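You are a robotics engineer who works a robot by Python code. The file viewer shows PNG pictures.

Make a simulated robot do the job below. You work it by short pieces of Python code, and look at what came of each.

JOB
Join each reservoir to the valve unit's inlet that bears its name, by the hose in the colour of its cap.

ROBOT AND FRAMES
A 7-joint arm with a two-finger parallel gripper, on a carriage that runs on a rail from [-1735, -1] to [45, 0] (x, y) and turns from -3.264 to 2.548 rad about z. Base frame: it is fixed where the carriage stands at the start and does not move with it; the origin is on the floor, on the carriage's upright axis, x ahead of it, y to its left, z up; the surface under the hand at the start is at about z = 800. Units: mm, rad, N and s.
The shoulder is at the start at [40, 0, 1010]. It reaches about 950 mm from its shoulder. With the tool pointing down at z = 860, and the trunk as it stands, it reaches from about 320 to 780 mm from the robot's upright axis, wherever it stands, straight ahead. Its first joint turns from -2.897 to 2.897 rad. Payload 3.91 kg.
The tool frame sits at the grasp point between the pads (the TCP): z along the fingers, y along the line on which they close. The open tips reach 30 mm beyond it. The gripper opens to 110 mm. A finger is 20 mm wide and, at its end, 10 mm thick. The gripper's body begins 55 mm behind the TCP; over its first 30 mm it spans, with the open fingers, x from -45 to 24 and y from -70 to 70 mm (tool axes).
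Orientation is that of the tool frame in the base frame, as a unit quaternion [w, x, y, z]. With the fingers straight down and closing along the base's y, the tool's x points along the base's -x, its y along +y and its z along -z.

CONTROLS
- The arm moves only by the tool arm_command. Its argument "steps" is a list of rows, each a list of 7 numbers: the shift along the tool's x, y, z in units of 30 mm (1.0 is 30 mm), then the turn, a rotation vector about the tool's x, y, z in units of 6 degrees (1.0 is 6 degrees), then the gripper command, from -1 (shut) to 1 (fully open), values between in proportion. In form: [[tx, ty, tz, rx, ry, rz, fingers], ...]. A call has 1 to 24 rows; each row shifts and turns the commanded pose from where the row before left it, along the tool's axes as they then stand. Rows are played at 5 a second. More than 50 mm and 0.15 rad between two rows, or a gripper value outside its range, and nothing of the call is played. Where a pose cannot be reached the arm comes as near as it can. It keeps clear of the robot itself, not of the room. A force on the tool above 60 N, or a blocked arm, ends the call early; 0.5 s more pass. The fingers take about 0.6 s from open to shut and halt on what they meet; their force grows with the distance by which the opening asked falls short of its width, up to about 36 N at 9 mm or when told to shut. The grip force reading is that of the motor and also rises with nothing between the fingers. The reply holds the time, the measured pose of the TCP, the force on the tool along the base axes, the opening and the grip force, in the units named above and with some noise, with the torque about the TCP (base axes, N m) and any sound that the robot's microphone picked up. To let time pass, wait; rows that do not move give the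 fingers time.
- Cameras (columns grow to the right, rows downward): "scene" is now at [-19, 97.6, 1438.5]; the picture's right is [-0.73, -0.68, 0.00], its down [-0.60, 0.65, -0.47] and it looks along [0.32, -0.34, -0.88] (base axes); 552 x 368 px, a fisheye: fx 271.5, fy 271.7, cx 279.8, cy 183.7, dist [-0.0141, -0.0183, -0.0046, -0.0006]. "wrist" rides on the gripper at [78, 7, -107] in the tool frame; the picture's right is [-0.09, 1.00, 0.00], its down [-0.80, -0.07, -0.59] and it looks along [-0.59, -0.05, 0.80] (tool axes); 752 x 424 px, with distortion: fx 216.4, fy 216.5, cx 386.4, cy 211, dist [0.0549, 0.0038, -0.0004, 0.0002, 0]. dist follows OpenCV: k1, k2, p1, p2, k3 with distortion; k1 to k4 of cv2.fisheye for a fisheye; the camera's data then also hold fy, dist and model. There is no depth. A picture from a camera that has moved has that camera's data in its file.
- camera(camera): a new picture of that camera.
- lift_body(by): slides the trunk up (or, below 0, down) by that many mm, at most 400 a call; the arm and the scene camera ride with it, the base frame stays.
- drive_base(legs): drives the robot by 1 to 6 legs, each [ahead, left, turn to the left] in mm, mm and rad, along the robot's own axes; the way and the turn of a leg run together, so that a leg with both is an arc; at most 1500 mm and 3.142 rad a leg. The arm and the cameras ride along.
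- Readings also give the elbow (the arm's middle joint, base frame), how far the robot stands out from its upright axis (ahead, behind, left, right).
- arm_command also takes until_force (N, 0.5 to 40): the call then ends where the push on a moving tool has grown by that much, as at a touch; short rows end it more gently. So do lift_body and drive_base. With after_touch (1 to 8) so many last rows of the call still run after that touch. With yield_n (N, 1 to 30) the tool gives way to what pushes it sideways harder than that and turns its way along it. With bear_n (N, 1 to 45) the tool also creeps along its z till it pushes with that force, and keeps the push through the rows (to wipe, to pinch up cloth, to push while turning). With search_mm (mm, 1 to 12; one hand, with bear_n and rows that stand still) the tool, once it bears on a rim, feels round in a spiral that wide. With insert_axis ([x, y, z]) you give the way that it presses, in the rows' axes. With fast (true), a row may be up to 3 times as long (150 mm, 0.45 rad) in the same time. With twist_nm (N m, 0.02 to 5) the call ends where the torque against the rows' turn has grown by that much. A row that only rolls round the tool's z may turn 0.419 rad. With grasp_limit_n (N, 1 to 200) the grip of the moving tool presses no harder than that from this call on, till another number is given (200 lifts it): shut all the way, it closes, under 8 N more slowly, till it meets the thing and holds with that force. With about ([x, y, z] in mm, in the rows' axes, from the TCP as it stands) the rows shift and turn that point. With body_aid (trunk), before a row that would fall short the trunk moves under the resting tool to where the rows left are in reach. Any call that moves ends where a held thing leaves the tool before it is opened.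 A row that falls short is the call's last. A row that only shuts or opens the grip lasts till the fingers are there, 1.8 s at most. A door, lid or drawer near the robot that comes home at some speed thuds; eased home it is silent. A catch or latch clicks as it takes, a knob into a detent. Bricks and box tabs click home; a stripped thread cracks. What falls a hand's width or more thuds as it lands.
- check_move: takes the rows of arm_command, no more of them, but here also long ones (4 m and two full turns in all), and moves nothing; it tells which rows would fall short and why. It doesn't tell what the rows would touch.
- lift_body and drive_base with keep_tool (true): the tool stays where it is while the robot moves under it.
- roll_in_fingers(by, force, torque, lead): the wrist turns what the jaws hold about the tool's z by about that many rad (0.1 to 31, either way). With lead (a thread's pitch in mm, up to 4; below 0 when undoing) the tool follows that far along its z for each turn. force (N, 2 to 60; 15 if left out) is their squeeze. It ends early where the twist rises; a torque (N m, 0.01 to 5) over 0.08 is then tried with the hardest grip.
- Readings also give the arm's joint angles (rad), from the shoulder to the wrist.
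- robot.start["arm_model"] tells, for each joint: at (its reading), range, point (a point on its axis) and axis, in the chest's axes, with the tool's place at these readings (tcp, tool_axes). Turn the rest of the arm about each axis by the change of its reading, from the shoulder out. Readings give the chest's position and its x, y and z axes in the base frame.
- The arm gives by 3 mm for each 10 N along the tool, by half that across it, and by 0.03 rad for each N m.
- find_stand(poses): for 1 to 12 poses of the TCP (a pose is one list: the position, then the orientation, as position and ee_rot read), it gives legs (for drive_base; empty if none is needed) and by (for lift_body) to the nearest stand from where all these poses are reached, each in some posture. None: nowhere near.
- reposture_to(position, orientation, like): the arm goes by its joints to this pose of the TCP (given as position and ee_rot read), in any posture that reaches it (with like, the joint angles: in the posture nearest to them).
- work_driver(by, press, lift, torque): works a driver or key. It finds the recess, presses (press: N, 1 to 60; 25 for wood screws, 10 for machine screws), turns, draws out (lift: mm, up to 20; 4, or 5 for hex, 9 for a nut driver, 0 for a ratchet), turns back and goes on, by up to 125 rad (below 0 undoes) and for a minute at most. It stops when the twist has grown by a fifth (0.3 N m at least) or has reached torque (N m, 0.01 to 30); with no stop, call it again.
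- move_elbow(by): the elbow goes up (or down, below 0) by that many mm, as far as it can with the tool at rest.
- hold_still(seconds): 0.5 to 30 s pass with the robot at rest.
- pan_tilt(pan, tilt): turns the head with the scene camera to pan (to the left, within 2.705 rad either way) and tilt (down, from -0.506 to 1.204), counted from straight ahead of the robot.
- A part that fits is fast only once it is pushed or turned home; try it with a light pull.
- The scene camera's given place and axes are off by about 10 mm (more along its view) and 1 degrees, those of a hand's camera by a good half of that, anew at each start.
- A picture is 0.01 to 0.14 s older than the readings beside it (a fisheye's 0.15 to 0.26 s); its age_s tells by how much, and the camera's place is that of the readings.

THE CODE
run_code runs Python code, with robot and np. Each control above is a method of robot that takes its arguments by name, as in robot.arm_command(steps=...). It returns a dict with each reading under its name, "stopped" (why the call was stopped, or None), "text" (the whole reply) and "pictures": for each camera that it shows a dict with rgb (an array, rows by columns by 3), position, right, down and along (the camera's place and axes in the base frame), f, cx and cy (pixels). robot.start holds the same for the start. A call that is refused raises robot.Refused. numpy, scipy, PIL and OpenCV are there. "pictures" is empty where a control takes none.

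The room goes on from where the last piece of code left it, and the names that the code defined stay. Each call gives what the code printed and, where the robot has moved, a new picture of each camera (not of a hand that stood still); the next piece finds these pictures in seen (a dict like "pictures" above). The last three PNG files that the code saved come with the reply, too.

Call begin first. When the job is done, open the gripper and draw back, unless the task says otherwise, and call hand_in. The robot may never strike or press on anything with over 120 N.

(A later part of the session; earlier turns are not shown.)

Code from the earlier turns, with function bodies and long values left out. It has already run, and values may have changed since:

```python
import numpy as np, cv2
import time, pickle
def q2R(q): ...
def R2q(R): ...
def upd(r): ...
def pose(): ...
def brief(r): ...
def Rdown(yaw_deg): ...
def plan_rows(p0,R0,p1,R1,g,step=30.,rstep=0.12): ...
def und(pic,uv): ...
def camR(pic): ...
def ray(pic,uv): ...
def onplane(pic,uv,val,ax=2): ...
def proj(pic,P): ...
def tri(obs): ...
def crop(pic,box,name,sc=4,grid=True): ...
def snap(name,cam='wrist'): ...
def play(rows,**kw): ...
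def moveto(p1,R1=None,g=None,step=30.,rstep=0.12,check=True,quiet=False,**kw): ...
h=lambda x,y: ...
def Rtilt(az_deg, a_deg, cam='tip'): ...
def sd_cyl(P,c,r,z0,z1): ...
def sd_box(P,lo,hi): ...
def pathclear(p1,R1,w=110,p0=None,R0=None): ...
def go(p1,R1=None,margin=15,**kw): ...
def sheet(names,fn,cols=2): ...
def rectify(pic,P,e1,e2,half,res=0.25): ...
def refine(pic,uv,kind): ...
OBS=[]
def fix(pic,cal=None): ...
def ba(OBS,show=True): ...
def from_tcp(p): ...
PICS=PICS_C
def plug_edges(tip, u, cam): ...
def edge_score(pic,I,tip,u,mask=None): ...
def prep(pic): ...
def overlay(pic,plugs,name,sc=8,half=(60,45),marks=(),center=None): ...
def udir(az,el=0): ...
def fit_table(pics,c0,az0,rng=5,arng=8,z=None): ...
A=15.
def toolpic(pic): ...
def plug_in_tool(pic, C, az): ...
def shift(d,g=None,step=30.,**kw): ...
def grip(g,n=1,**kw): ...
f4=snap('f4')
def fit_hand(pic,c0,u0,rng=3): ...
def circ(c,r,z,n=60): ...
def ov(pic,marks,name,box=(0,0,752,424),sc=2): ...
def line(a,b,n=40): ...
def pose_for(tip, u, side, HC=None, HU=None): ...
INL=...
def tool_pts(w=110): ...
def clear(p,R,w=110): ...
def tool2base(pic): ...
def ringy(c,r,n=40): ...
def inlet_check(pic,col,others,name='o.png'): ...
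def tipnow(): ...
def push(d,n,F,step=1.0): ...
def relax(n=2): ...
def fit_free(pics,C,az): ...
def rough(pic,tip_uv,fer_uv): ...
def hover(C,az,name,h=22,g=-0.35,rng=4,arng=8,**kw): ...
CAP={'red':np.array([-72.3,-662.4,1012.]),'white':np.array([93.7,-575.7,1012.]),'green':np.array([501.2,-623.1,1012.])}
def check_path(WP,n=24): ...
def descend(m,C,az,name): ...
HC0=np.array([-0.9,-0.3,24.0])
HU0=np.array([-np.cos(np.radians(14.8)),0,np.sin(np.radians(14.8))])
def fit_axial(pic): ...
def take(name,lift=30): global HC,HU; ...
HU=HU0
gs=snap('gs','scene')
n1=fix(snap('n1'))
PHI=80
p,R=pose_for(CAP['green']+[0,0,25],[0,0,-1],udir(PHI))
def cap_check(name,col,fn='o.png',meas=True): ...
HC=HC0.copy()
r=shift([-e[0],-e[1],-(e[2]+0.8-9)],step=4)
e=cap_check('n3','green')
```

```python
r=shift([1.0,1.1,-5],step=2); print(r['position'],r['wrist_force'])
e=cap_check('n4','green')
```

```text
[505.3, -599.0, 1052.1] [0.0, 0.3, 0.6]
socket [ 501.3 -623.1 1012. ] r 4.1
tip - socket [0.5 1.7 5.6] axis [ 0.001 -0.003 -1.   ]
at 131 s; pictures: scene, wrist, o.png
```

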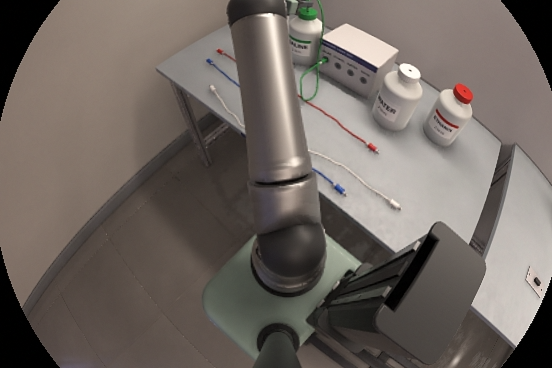

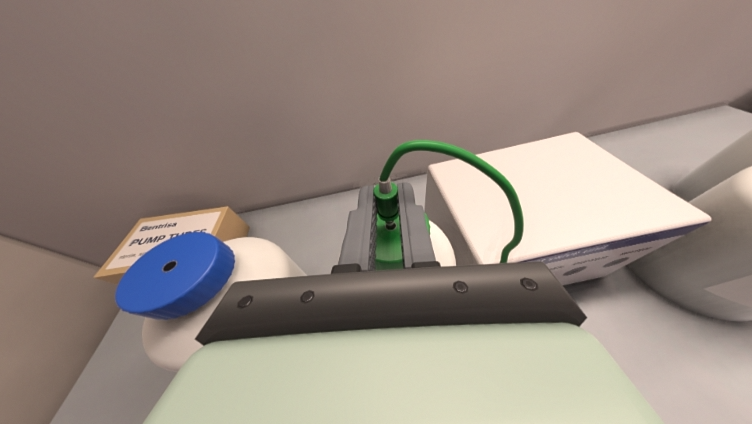

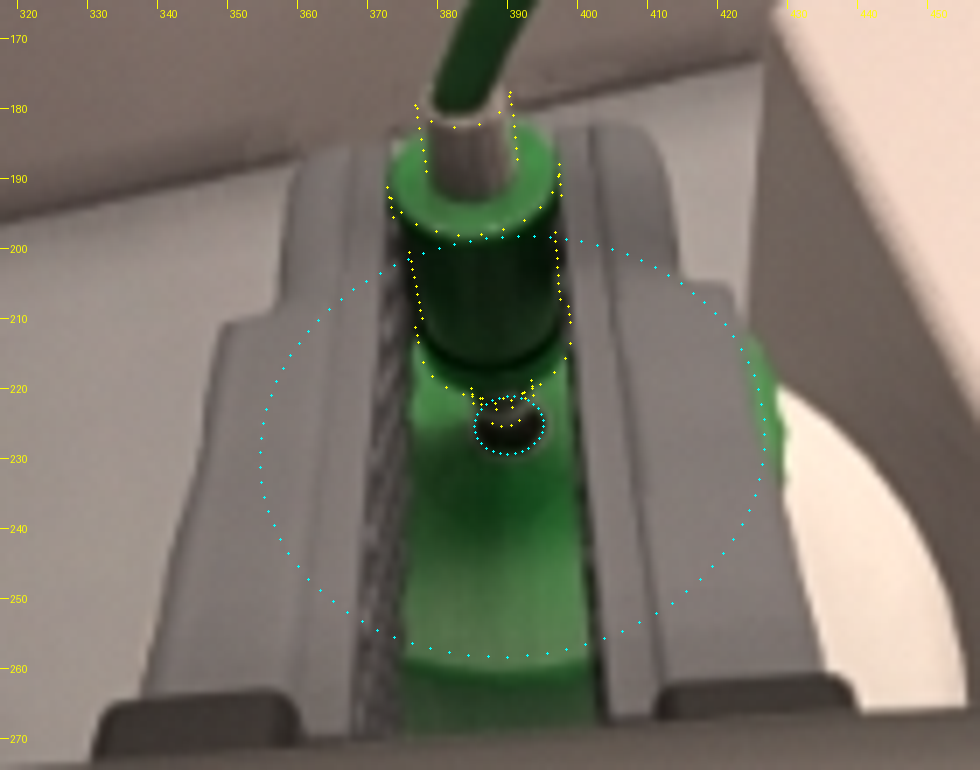

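```python
CAP['green']=np.array([501.6,-621.95,1012.]);CAP['blue']=np.array([677.3,-632.0,1012.])
def relocate(pic,keys):
    A_=np.zeros((3,3));b=np.zeros(3)
    for k in keys:
        P=CAP[k[1]] if k[0]=='cap' else INL[k[1]]
        u,c,vis=refine(pic,proj(pic,P)[0],k[0]); d=ray(pic,u)[0]; M=np.eye(3)-np.outer(d,d); w=(170/np.linalg.norm(P-pic['position']))**2; A_+=w*M;b+=w*M@P
    A_+=np.eye(3)*0.03;b+=0.03*pic['position']
    q=dict(pic);q['position']=np.linalg.solve(A_,b);print('camera shift',(q['position']-pic['position']).round(1));return q
for n in('n2','n3','n4'):
    q=relocate(fix(PICS[n]),[('cap','green'),('cap','blue')]);o,M=tool2base(q);print(n,'tcp true',o.round(1),'read',PICS[n]['tcp'][0],'tip-socket',(o+M@(HC+28*HU)-CAP['green']).round(1))
```

```text
camera shift [1.8 0.9 0.5]
n2 tcp true [ 505.3 -600.2 1072.7] read [ 504.7 -601.5 1073.1] tip-socket [-0.1 -1.  25.8]
camera shift [1.6 0.1 1.7]
n3 tcp true [ 504.4 -599.1 1057.3] read [ 504.6 -599.  1056.7] tip-socket [-1.   0.1 10.3]
camera shift [ 0.3  1.  -0.4]
n4 tcp true [ 505.9 -597.6 1052.2] read [ 505.3 -599.  1052.1] tip-socket [0.5 1.6 5.2]
at 131 s; pictures: none, as the robot has not moved
```

```python
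r=shift([-0.3,-1.3,-2],step=1.5)
r=push([0,0,-1],17,12)
n5=fix(snap('n5')); crop(n5,(318,165,458,275),'o.png',7)
```

```text
tip [ 501.3 -622.9 1003.5] F [-0.7, 2.1, 8.5] mean [-0.68, 2.14, 9.23] T [-0.12, 0.07, -0.01] w 15.0 []
at 137 s; pictures: scene, wrist, o.png
```

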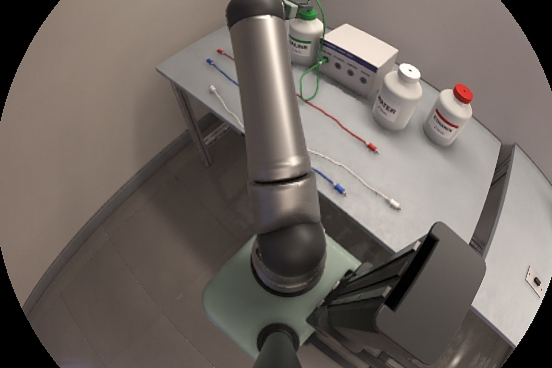

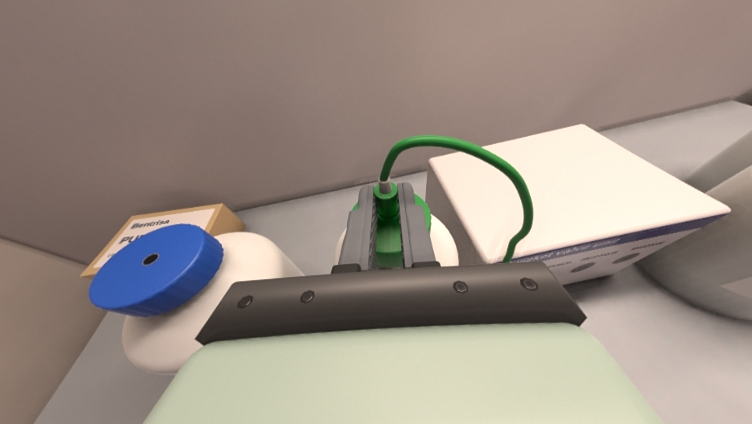

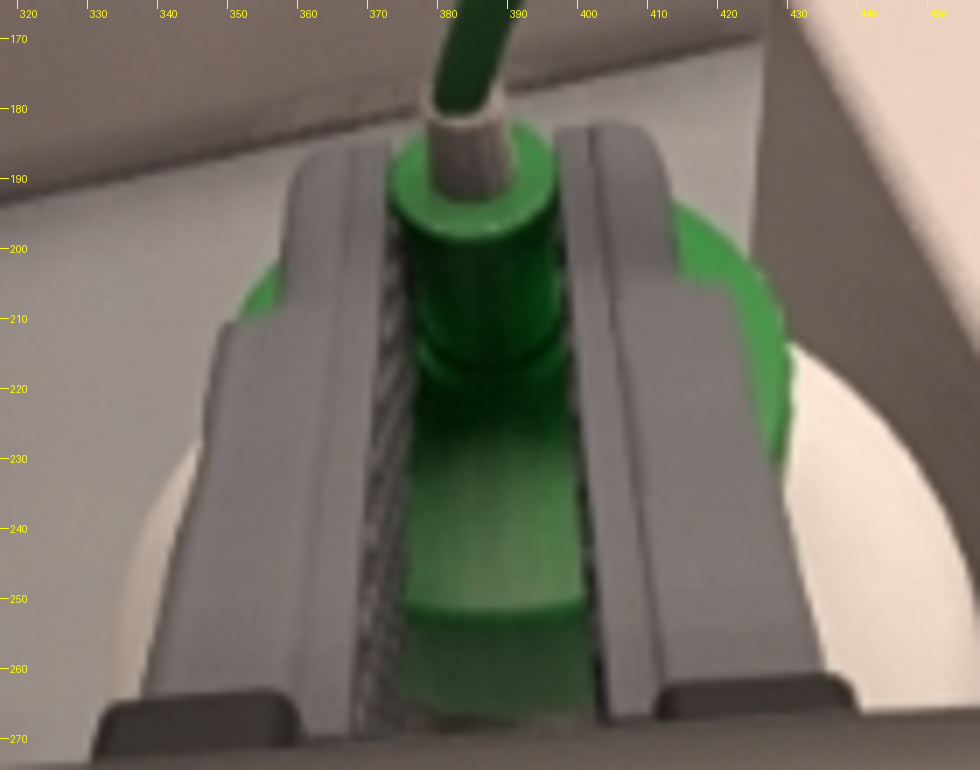

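```python
r=push([0,0.1,-1],7,14)
```

```text
tip [ 502.8 -622.9  999. ] F [1.5, -0.2, 13.9] mean [1.3, 0.1, 13.21] T [-0.25, 0.03, 0.02] w 15.0 ['heard: snap']
at 139 s; pictures: scene, wrist
```

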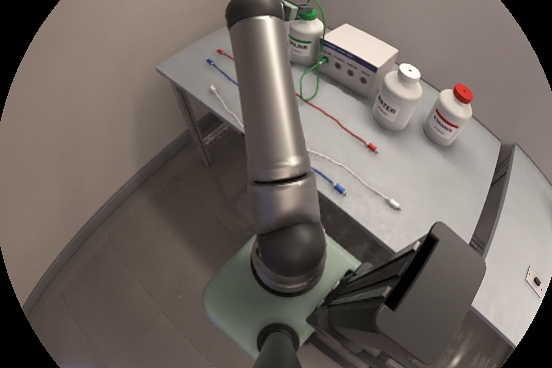

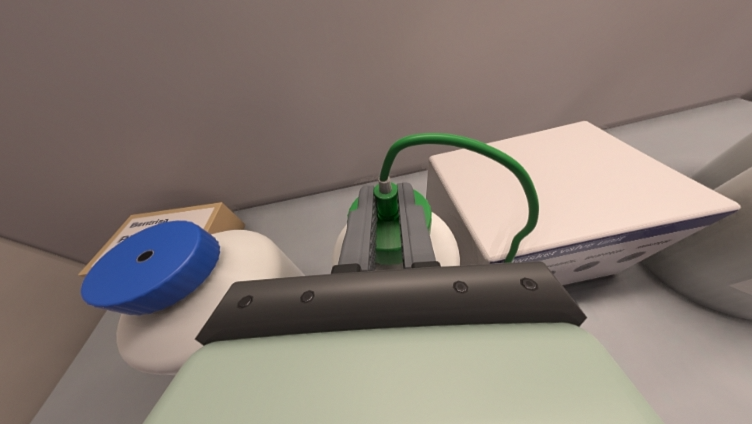

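```python
def pulltest(u,target=4,maxn=14):
    u=np.array(u,float); t0=tipnow()
    for i in range(maxn):
        r=upd(robot.hold_still(seconds=0.5)); f=np.array(r['mean force'])@u
        if f>target or -(tipnow()-t0)@u>2.0: break
        shift(-u*float(np.clip((target+0.5-f)*0.3,0.6,2.5)),step=1.3)
    print('pull',round(f,1),'N; tip moved out',round(-(tipnow()-t0)@u,2),r['mean force']); return f
pulltest([0,0,-1]); relax(3)
```

```text
pull 5.2 N; tip moved out -0.23 [-0.78, 0.58, -5.16]
relaxed [-0.24, 0.06, -1.71] [ 501.4 -622.7  998.9]
at 148 s; pictures: scene, wrist
```

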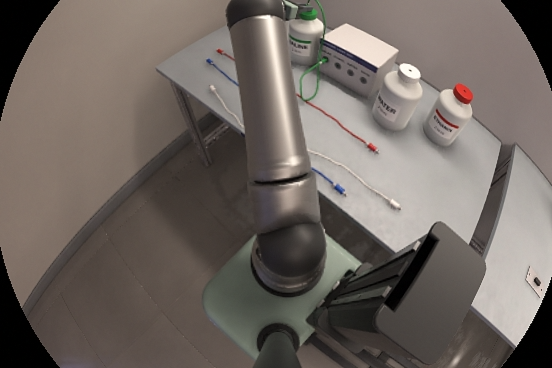

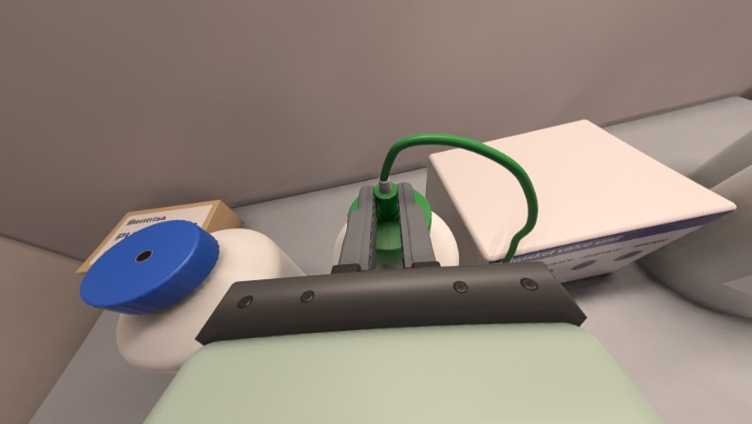

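```python
r=grip(-0.45,2); print(r['wrist_force'],r['grip_width'])
r=shift(udir(PHI)*30+[0,0,8],step=6); r=shift(udir(PHI)*60+[0,0,30],step=12); brief(r)
o1=snap('o1'); crop(o1,(200,60,620,300),'o.png',3)
r=go([480,-420,1100],Rtilt(255,40,'tip'),step=15,rstep=0.08); o2=snap('o2'); crop(o2,(0,0,752,424),'o2.png',2)
```

```text
[0.1, 0.5, -0.2] 29.8
t 152.3 pos [521.3, -510.7, 1073.5] q [-0.468, -0.508, 0.609, -0.391] F [0.2, -0.1, -0.2] T [-0.02, -0.04, -0.01] w 29.8 gf 0.1 stop None
  j [0.52, 0.707, -0.044, 1.395, -1.499, 1.107, -1.101] elbow [276.8, -140.6, 1276.0]
   joints allow a turn about the tool's z of : [4.014, -1.745]
clearance (71.8, 'green', 'finger', np.float64(0.0))
t 154.3 pos [480.1, -419.5, 1099.5] q [-0.27, -0.572, 0.745, -0.21] F [-0.4, -0.4, 0.3] T [0.03, 0.02, 0.05] w 29.8 gf 0.1 stop None
  j [0.682, 0.468, 0.187, 1.429, -0.833, 1.182, -1.527] elbow [202.3, -122.7, 1332.9]
   joints allow a turn about the tool's z of : [5.585, -1.571]
  err [ 0.1  0.5 -0.5] [-0.08 -0.22  0.12]
at 154 s; pictures: scene, wrist, o.png, o2.png
```

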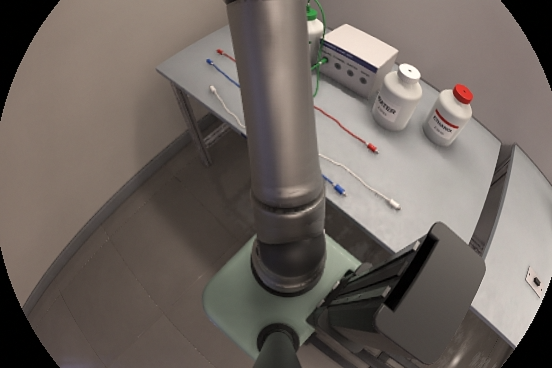

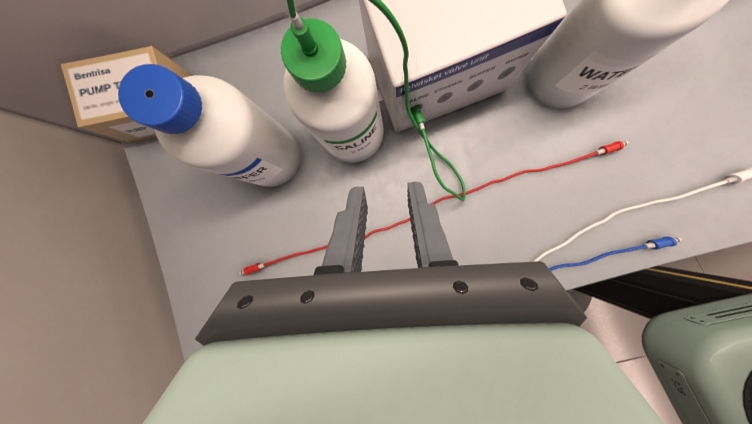

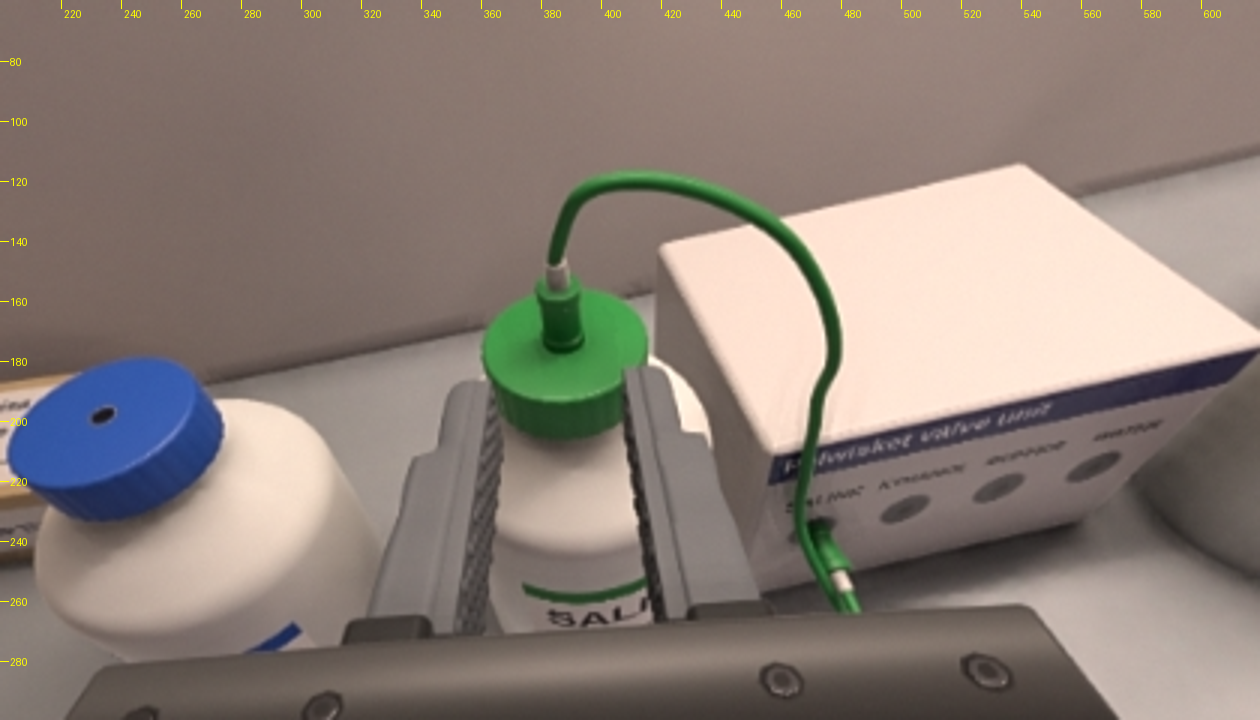

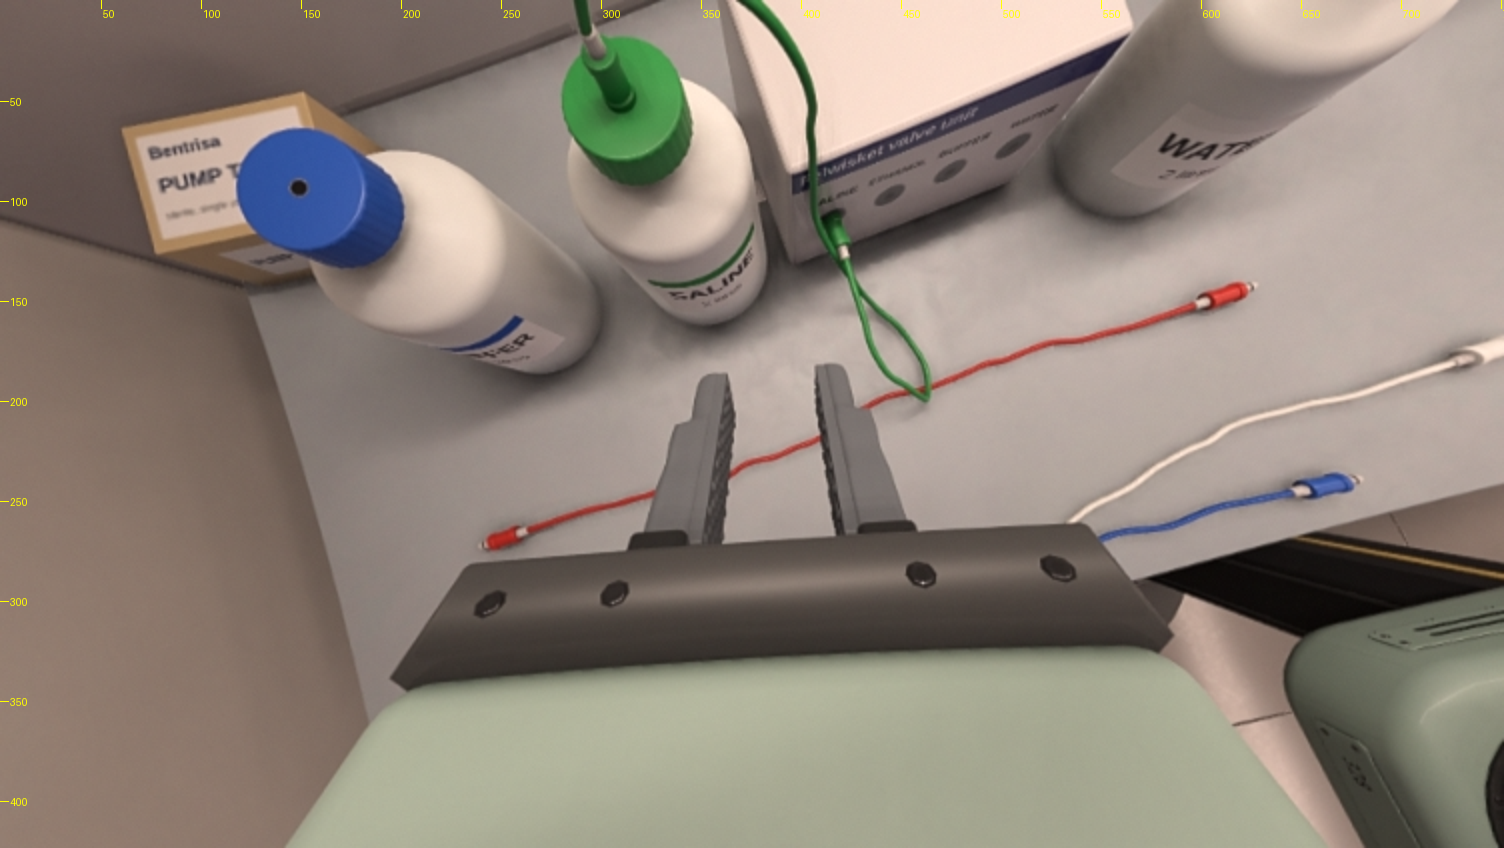

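```python
r=go([330,-380,1080],Rtilt(0,10,'hose'),g=0.6,step=20,rstep=0.1)
r=go([250,-440,900],Rtilt(-5,20,'hose'),step=20,rstep=0.1)
p1=fix(snap('p1')); crop(p1,(0,0,752,424),'o.png',2)
```

```text
clearance (148.1, 'green', 'finger', np.float64(0.17))
t 157.8 pos [330.1, -379.4, 1080.0] q [0.085, -0.001, 0.996, 0.0] F [-0.3, -0.1, -0.3] T [0.0, 0.01, -0.02] w 87.9 gf 0.0 stop None
  j [1.086, 0.187, 0.122, 1.749, 0.131, 1.11, -1.021] elbow [94.4, -91.7, 1372.4]
   joints allow a turn about the tool's z of : [4.189, -2.094]
  err [0.1 0.6 0. ] [-0.01  0.24  0.11]
clearance (57.8, 'white', 'back', np.float64(1.0))
t 160.5 pos [249.7, -440.9, 899.6] q [0.175, 0.044, 0.984, -0.009] F [-0.4, 0.3, 0.1] T [-0.01, 0.0, 0.03] w 87.9 gf 0.0 stop None
  j [1.396, 0.431, 0.162, 2.0, 0.45, 0.618, -1.518] elbow [79.3, -186.6, 1338.2]
   joints allow a turn about the tool's z of : [5.061, -2.793]
  err [-0.3 -0.9 -0.4] [-0.15 -0.16 -0.14]
at 160 s; pictures: scene, wrist, o.png
```

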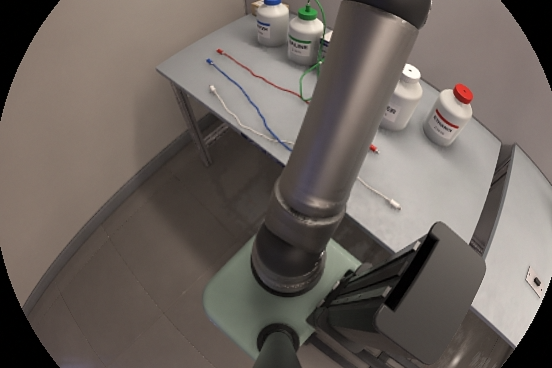

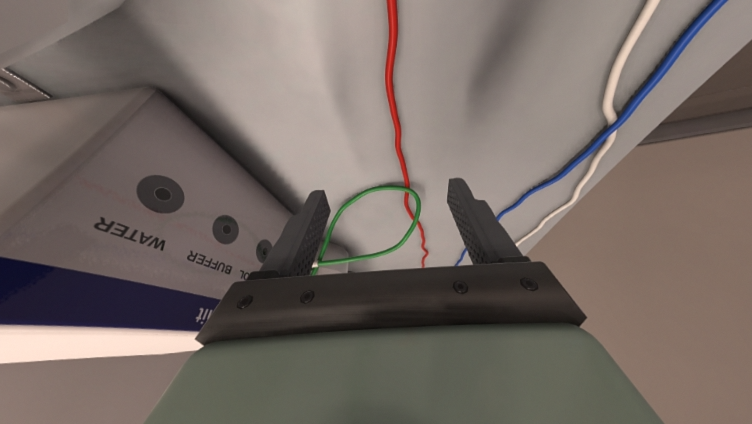

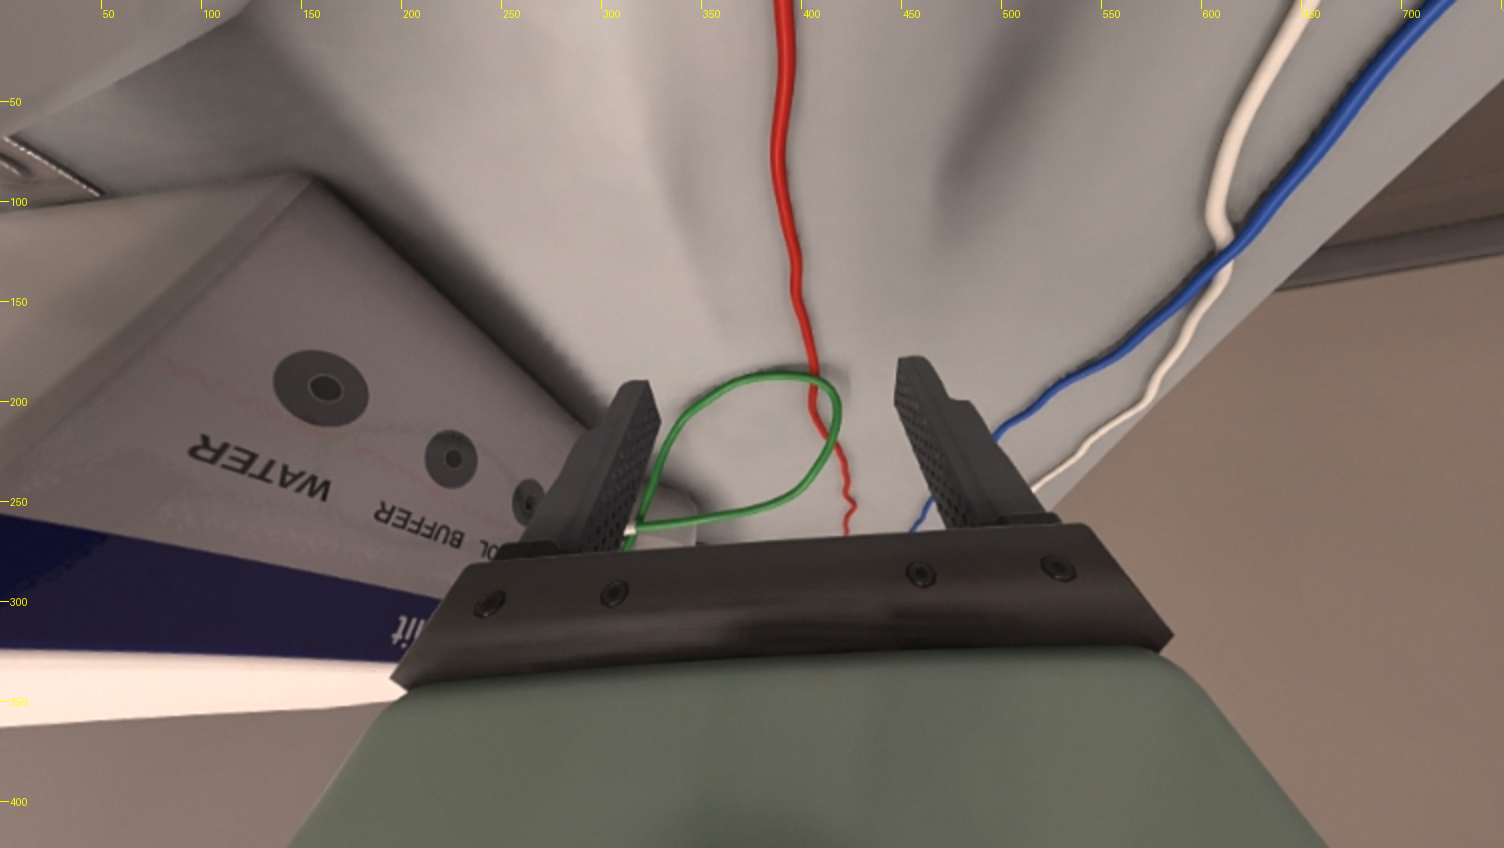

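```python
r=go([200,-400,960],Rtilt(-45,5,'hose'),step=20,rstep=0.1,g=0.2,quiet=True)
r=go([120,-400,940],Rtilt(-120,5,'hose'),step=20,rstep=0.1,quiet=True)
C,az=rough(fix(o2),(628,143),(598,152.5)); print(C,az)
m,C,az=hover(C,az,'q1',h=30,rng=6,step=15)
```

```text
len 48.1
[  70.58312457 -415.961408    808.7       ] 178.33000211638276
clearance (30.9, 'table', 'finger', np.float64(1.0))
t 168.3 pos [76.3, -415.9, 863.7] q [0.0, 0.991, -0.015, -0.132] F [0.1, 0.4, 0.6] T [0.01, 0.03, -0.02] w 35.6 gf 0.2 stop None
  j [0.761, 0.539, -0.716, 2.115, 0.14, 0.656, 1.648] elbow [183.4, -171.8, 1320.4]
   joints allow a turn about the tool's z of : [2.269, -5.76]
  err [-0.7  0.2  0.9] [-0.22  0.18 -0.03]
plug [  73.2 -418.8  808.7] 179.7 -6.36
at 168 s; pictures: scene, wrist, o.png
```

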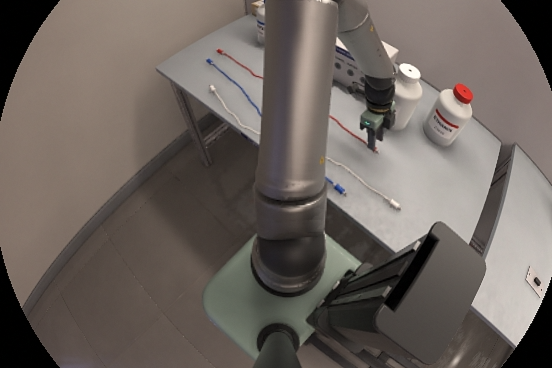

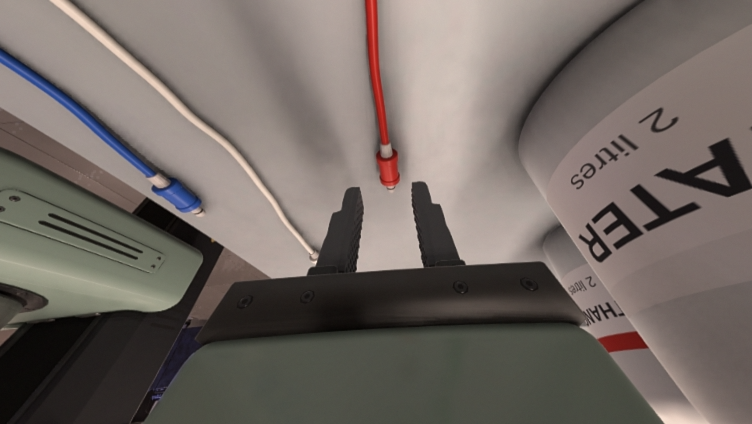

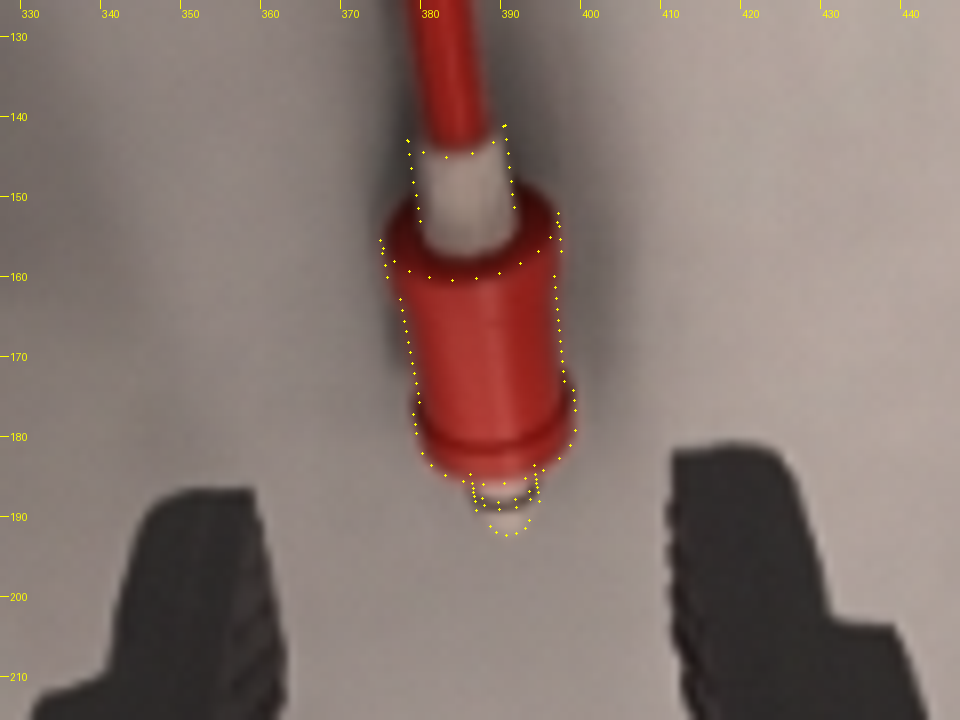

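```python
m,C,az=hover(C,az,'q2',h=15,rng=2.5,arng=4,step=8,rstep=0.02,quiet=True)
ct,ut=descend(m,C,az,'q3')
assert abs(ct[0]+0.5)<1.8 and abs(ct[1])<2.5 and abs(ct[2]-24.3)<1.8
take('q4',lift=40)
```

```text
plug [  74.6 -418.   808.7] 179.4 -6.87
STOPPED stopped in row 9: the force on the tool changed by as much as was asked; the commanded pose now lies on the row's line, as far along as the tool got
[83.1, -417.2, 831.9] [0.5, -0.4, 0.2]
plug [  74.7 -417.6  808.7] 179.2 in tool [-0.8  0.2 23. ] [-0.967 -0.005  0.255]
w 14.6 35.9 [-0.1, -0.5, -0.1]
axial 1.0 5.81
HC [-1.9 -0.3 24.3] w 14.6
at 175 s; pictures: scene, wrist, o.png
```

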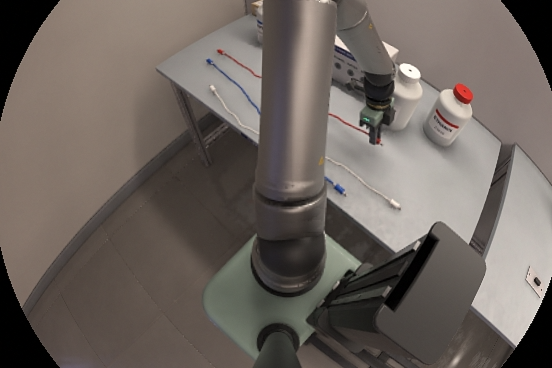

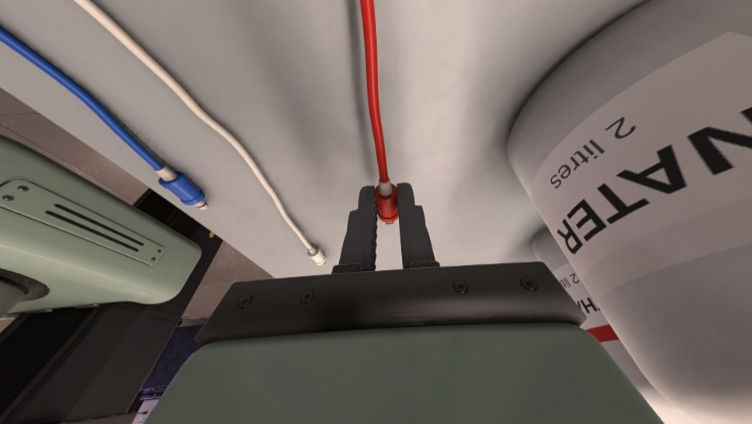

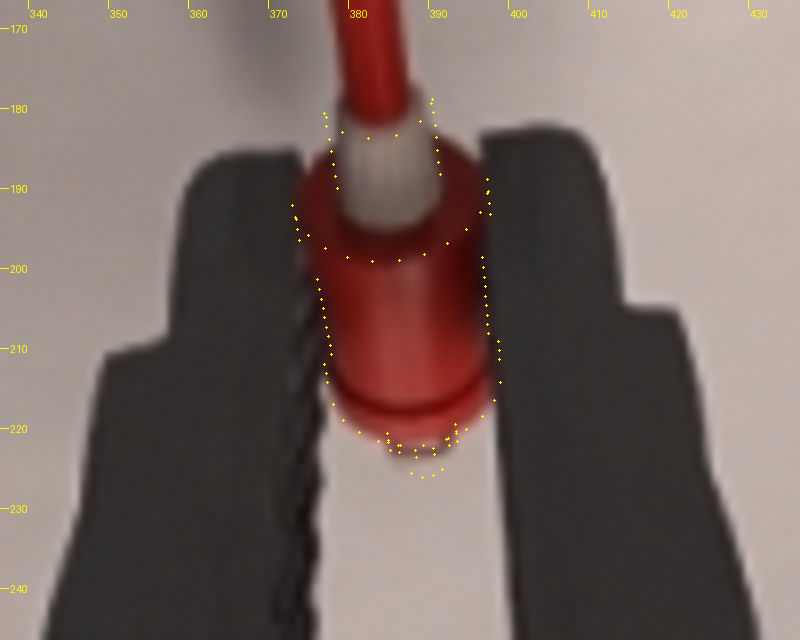

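```python
t0=time.time()
r=go([20,-345,910],Rtilt(170,A,'hose'),step=12,rstep=0.05,until_force=5)
r=go([-130,-330,950],Rtilt(172,A,'hose'),step=12,rstep=0.05,until_force=5)
gs=snap('gs','scene'); crop(gs,(200,20,420,190),'s.png',5); print(time.time()-t0)
```

```text
clearance (40.2, 'table', 'finger', np.float64(0.0))
t 179.6 pos [20.6, -346.1, 909.5] q [-0.007, 0.988, -0.083, -0.13] F [-0.4, 0.0, -0.3] T [-0.04, 0.0, 0.0] w 14.6 gf 35.6 stop None
  j [0.623, 0.307, -0.949, 2.313, -0.01, 0.691, 1.763] elbow [134.3, -105.9, 1366.6]
   joints allow a turn about the tool's z of : [2.443, -5.061]
  err [ 0.6 -1.1 -0.5] [-0.45  0.03  0.45]
clearance (77.5, 'table', 'finger', np.float64(0.0))
t 186.3 pos [-129.5, -326.9, 950.0] q [-0.009, 0.988, -0.074, -0.132] F [0.9, 0.4, 1.0] T [0.01, 0.01, 0.0] w 14.6 gf 35.8 stop None
  j [0.913, 0.216, -1.08, 2.269, -0.101, 0.705, 1.391] elbow [74.4, -99.3, 1376.2]
   joints allow a turn about the tool's z of : [2.793, -4.538]
  err [0.5 3.1 0. ] [-0.07  0.22 -0.55]
17.24857234954834
at 186 s; pictures: scene, wrist, s.png
```

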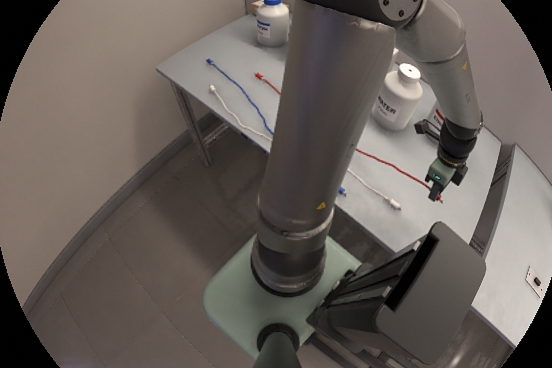

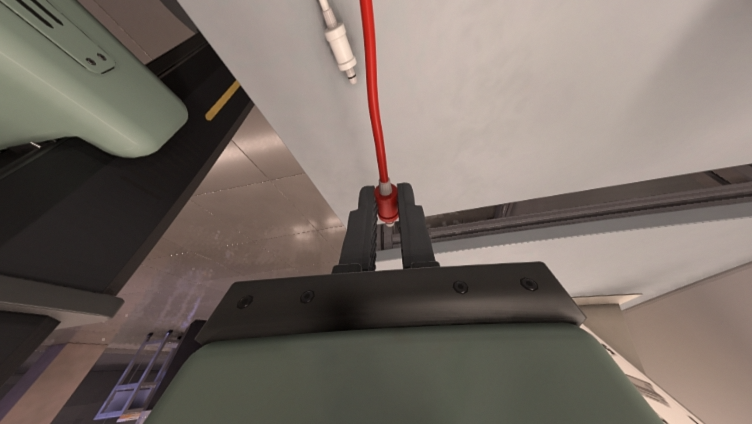

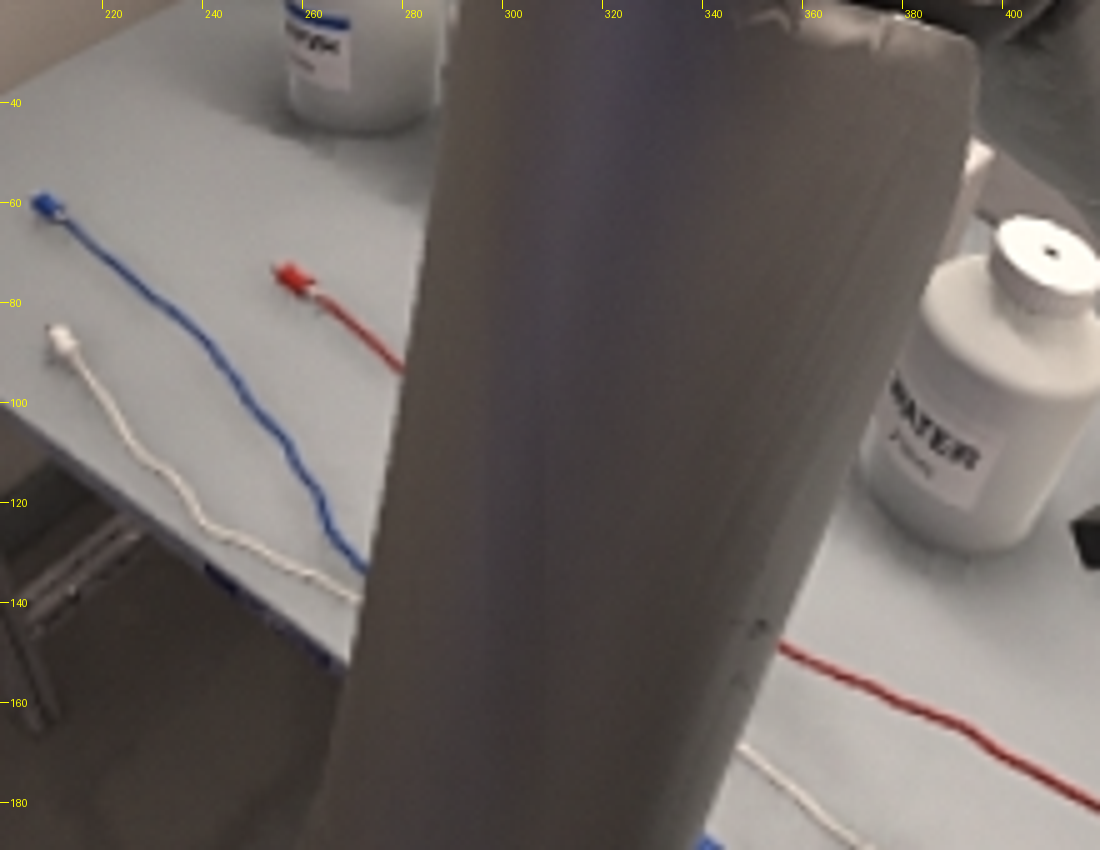

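```python
print(onplane(gs,[(254,73),(263,78),(280,93)],806).round())
r=go([-230,-330,1000],Rtilt(172,10,'hose'),step=12,rstep=0.05,until_force=5)
gs=snap('gs','scene'); crop(gs,(200,20,420,190),'s.png',5)
```

```text
[[ 590. -421.  806.]
 [ 543. -422.  806.]
 [ 443. -403.  806.]]
clearance (118.1, 'table', 'finger', np.float64(0.0))
t 191.3 pos [-231.8, -331.0, 998.9] q [-0.008, 0.994, -0.067, -0.085] F [1.2, 0.4, -1.0] T [-0.03, -0.01, -0.03] w 14.6 gf 36.2 stop None
  j [1.293, 0.267, -1.014, 2.032, 0.106, 0.878, 0.929] elbow [43.7, -124.5, 1371.9]
   joints allow a turn about the tool's z of : [2.967, -4.189]
  err [-1.8 -1.  -1.1] [ 0.23 -0.24  0.27]
at 192 s; pictures: scene, wrist, s.png
```

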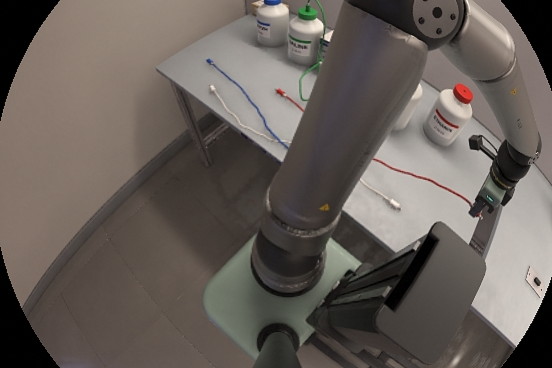

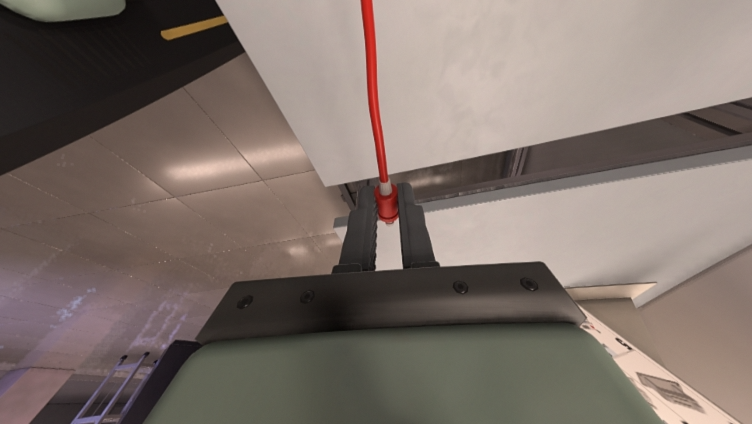

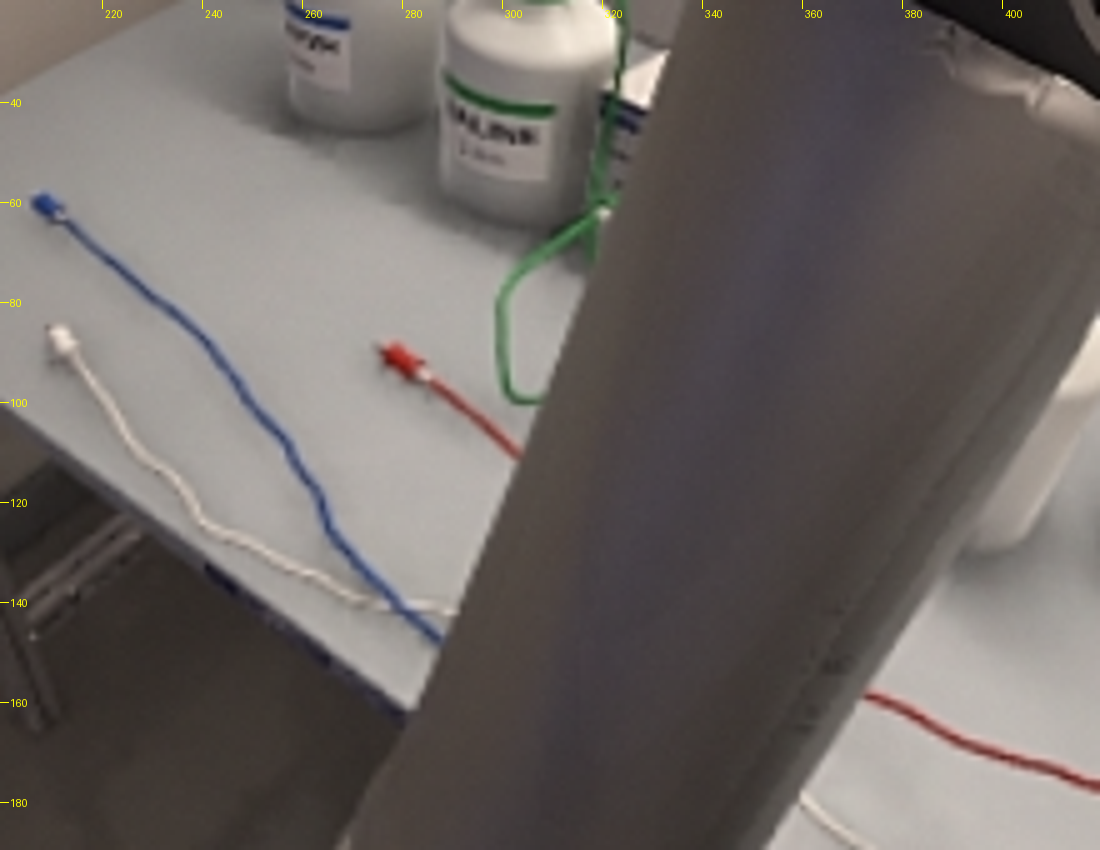

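```python
print(onplane(gs,[(275,89),(284,94),(303,111)],806).round())
for phi in(100,115,130):
    WP=[([-250,-390,1100],Rtilt(165,0,'hose')),pose_for([-220,-480,1070],udir(150,-45),[0,0,1]),pose_for(CAP['red']+[-20,50,40],udir(phi,-80),udir(phi)),pose_for(CAP['red']+[0,0,-18],[0,0,-1],udir(phi))]
    print(phi,check_path(WP))
r=go([-250,-390,1100],Rtilt(165,0,'hose'),step=12,rstep=0.05,until_force=5)
gs=snap('gs','scene'); crop(gs,(240,20,520,230),'s.png',4)
```

```text
[[ 470. -406.  806.]
 [ 430. -408.  806.]
 [ 333. -391.  806.]]
100 every row is in reach
115 every row is in reach
130 every row is in reach
clearance (167.3, 'table', 'finger', np.float64(0.0))
t 196.7 pos [-248.7, -391.2, 1100.9] q [0.0, 0.991, -0.13, -0.002] F [-0.2, 0.0, -0.4] T [-0.01, 0.05, 0.02] w 14.6 gf 36.3 stop None
  j [1.461, 0.372, -0.97, 1.602, 0.309, 1.333, 0.932] elbow [24.6, -161.5, 1355.2]
   joints allow a turn about the tool's z of : [2.618, -4.189]
  err [ 1.3 -1.2  0.9] [0.03 0.23 0.05]
at 198 s; pictures: scene, wrist, s.png
```

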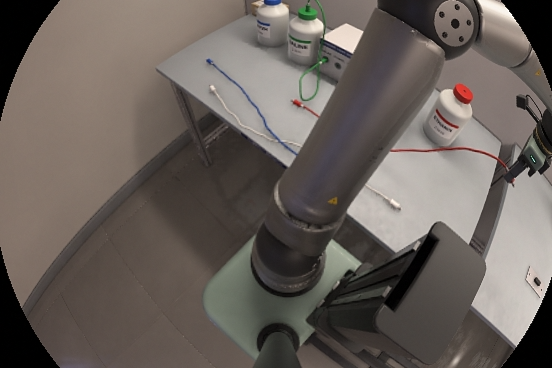

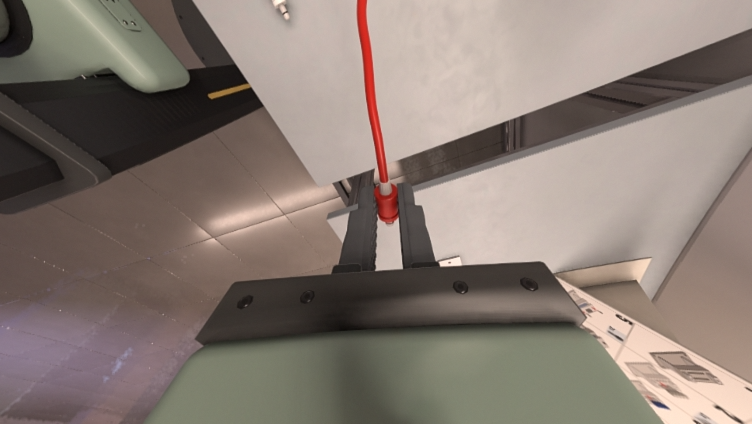

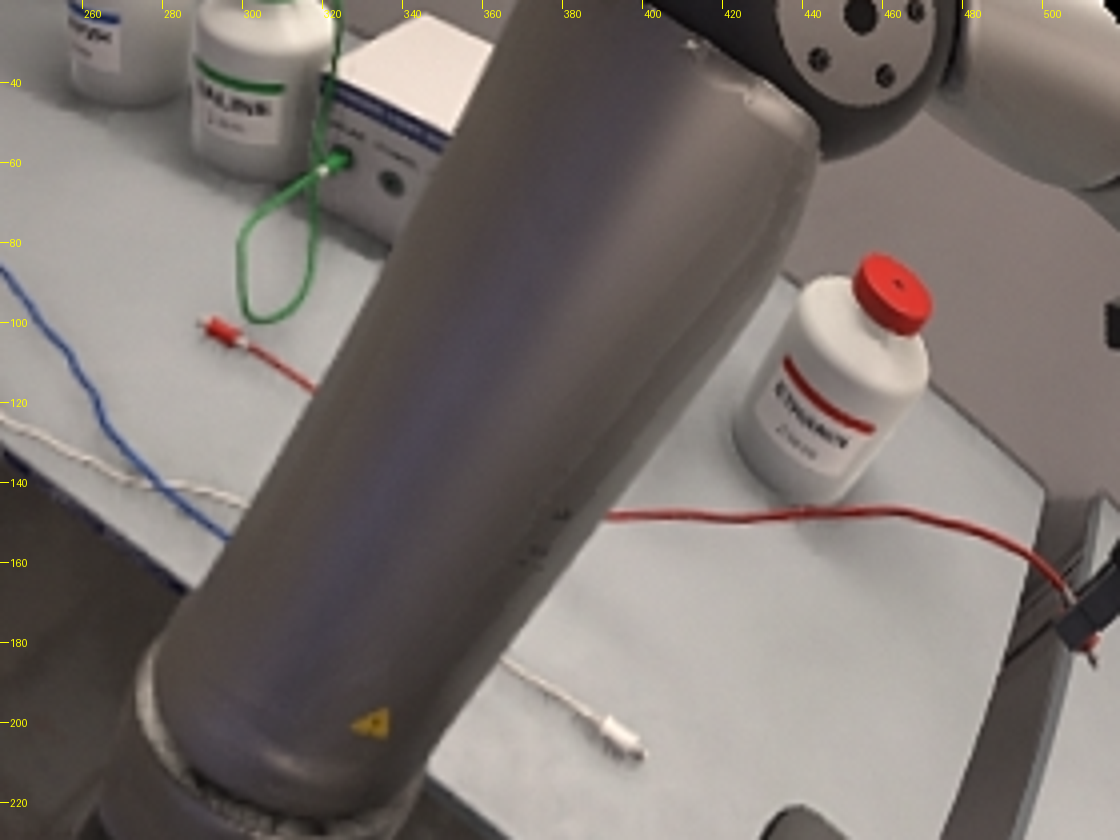

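```python
p,R=pose_for([-270,-480,1100],udir(155,-45),[0,0,1]); r=go(p,R,step=10,rstep=0.05)
gs=snap('gs','scene'); crop(gs,(240,20,552,230),'s.png',4)
PHI=120
p,R=pose_for(CAP['red']+[-60,60,50],udir(PHI+10,-75),udir(PHI+10)); r=go(p,R,step=10,rstep=0.05)
gs=snap('gs','scene'); crop(gs,(240,20,552,230),'s2.png',4)
```

```text
clearance (227.8, 'red', 'finger', np.float64(1.0))
t 201.1 pos [-262.3, -483.2, 1141.1] q [0.056, 0.942, -0.211, 0.254] F [0.0, -0.6, 0.6] T [0.05, 0.02, 0.0] w 14.6 gf 35.8 stop None
  j [1.892, 0.641, -0.763, 1.115, 0.883, 1.805, 1.068] elbow [-63.9, -228.6, 1297.4]
   joints allow a turn about the tool's z of : [1.92, -4.189]
  err [-0.5  1.  -0.6] [ 0.1  -0.   -0.22]
clearance (80.0, 'red', 'finger', np.float64(1.0))
t 205.6 pos [-142.1, -591.4, 1103.3] q [0.211, 0.784, -0.363, 0.457] F [-0.2, 0.3, -0.6] T [-0.03, 0.03, 0.04] w 14.6 gf 35.9 stop None
  j [1.714, 0.534, -0.613, 1.564, 1.435, 1.33, 1.216] elbow [-12.6, -214.9, 1322.5]
   joints allow a turn about the tool's z of : [1.745, -4.189]
  err [-1.3  1.3  0.6] [-0.16 -0.2   0.34]
at 206 s; pictures: scene, wrist, s.png, s2.png
```

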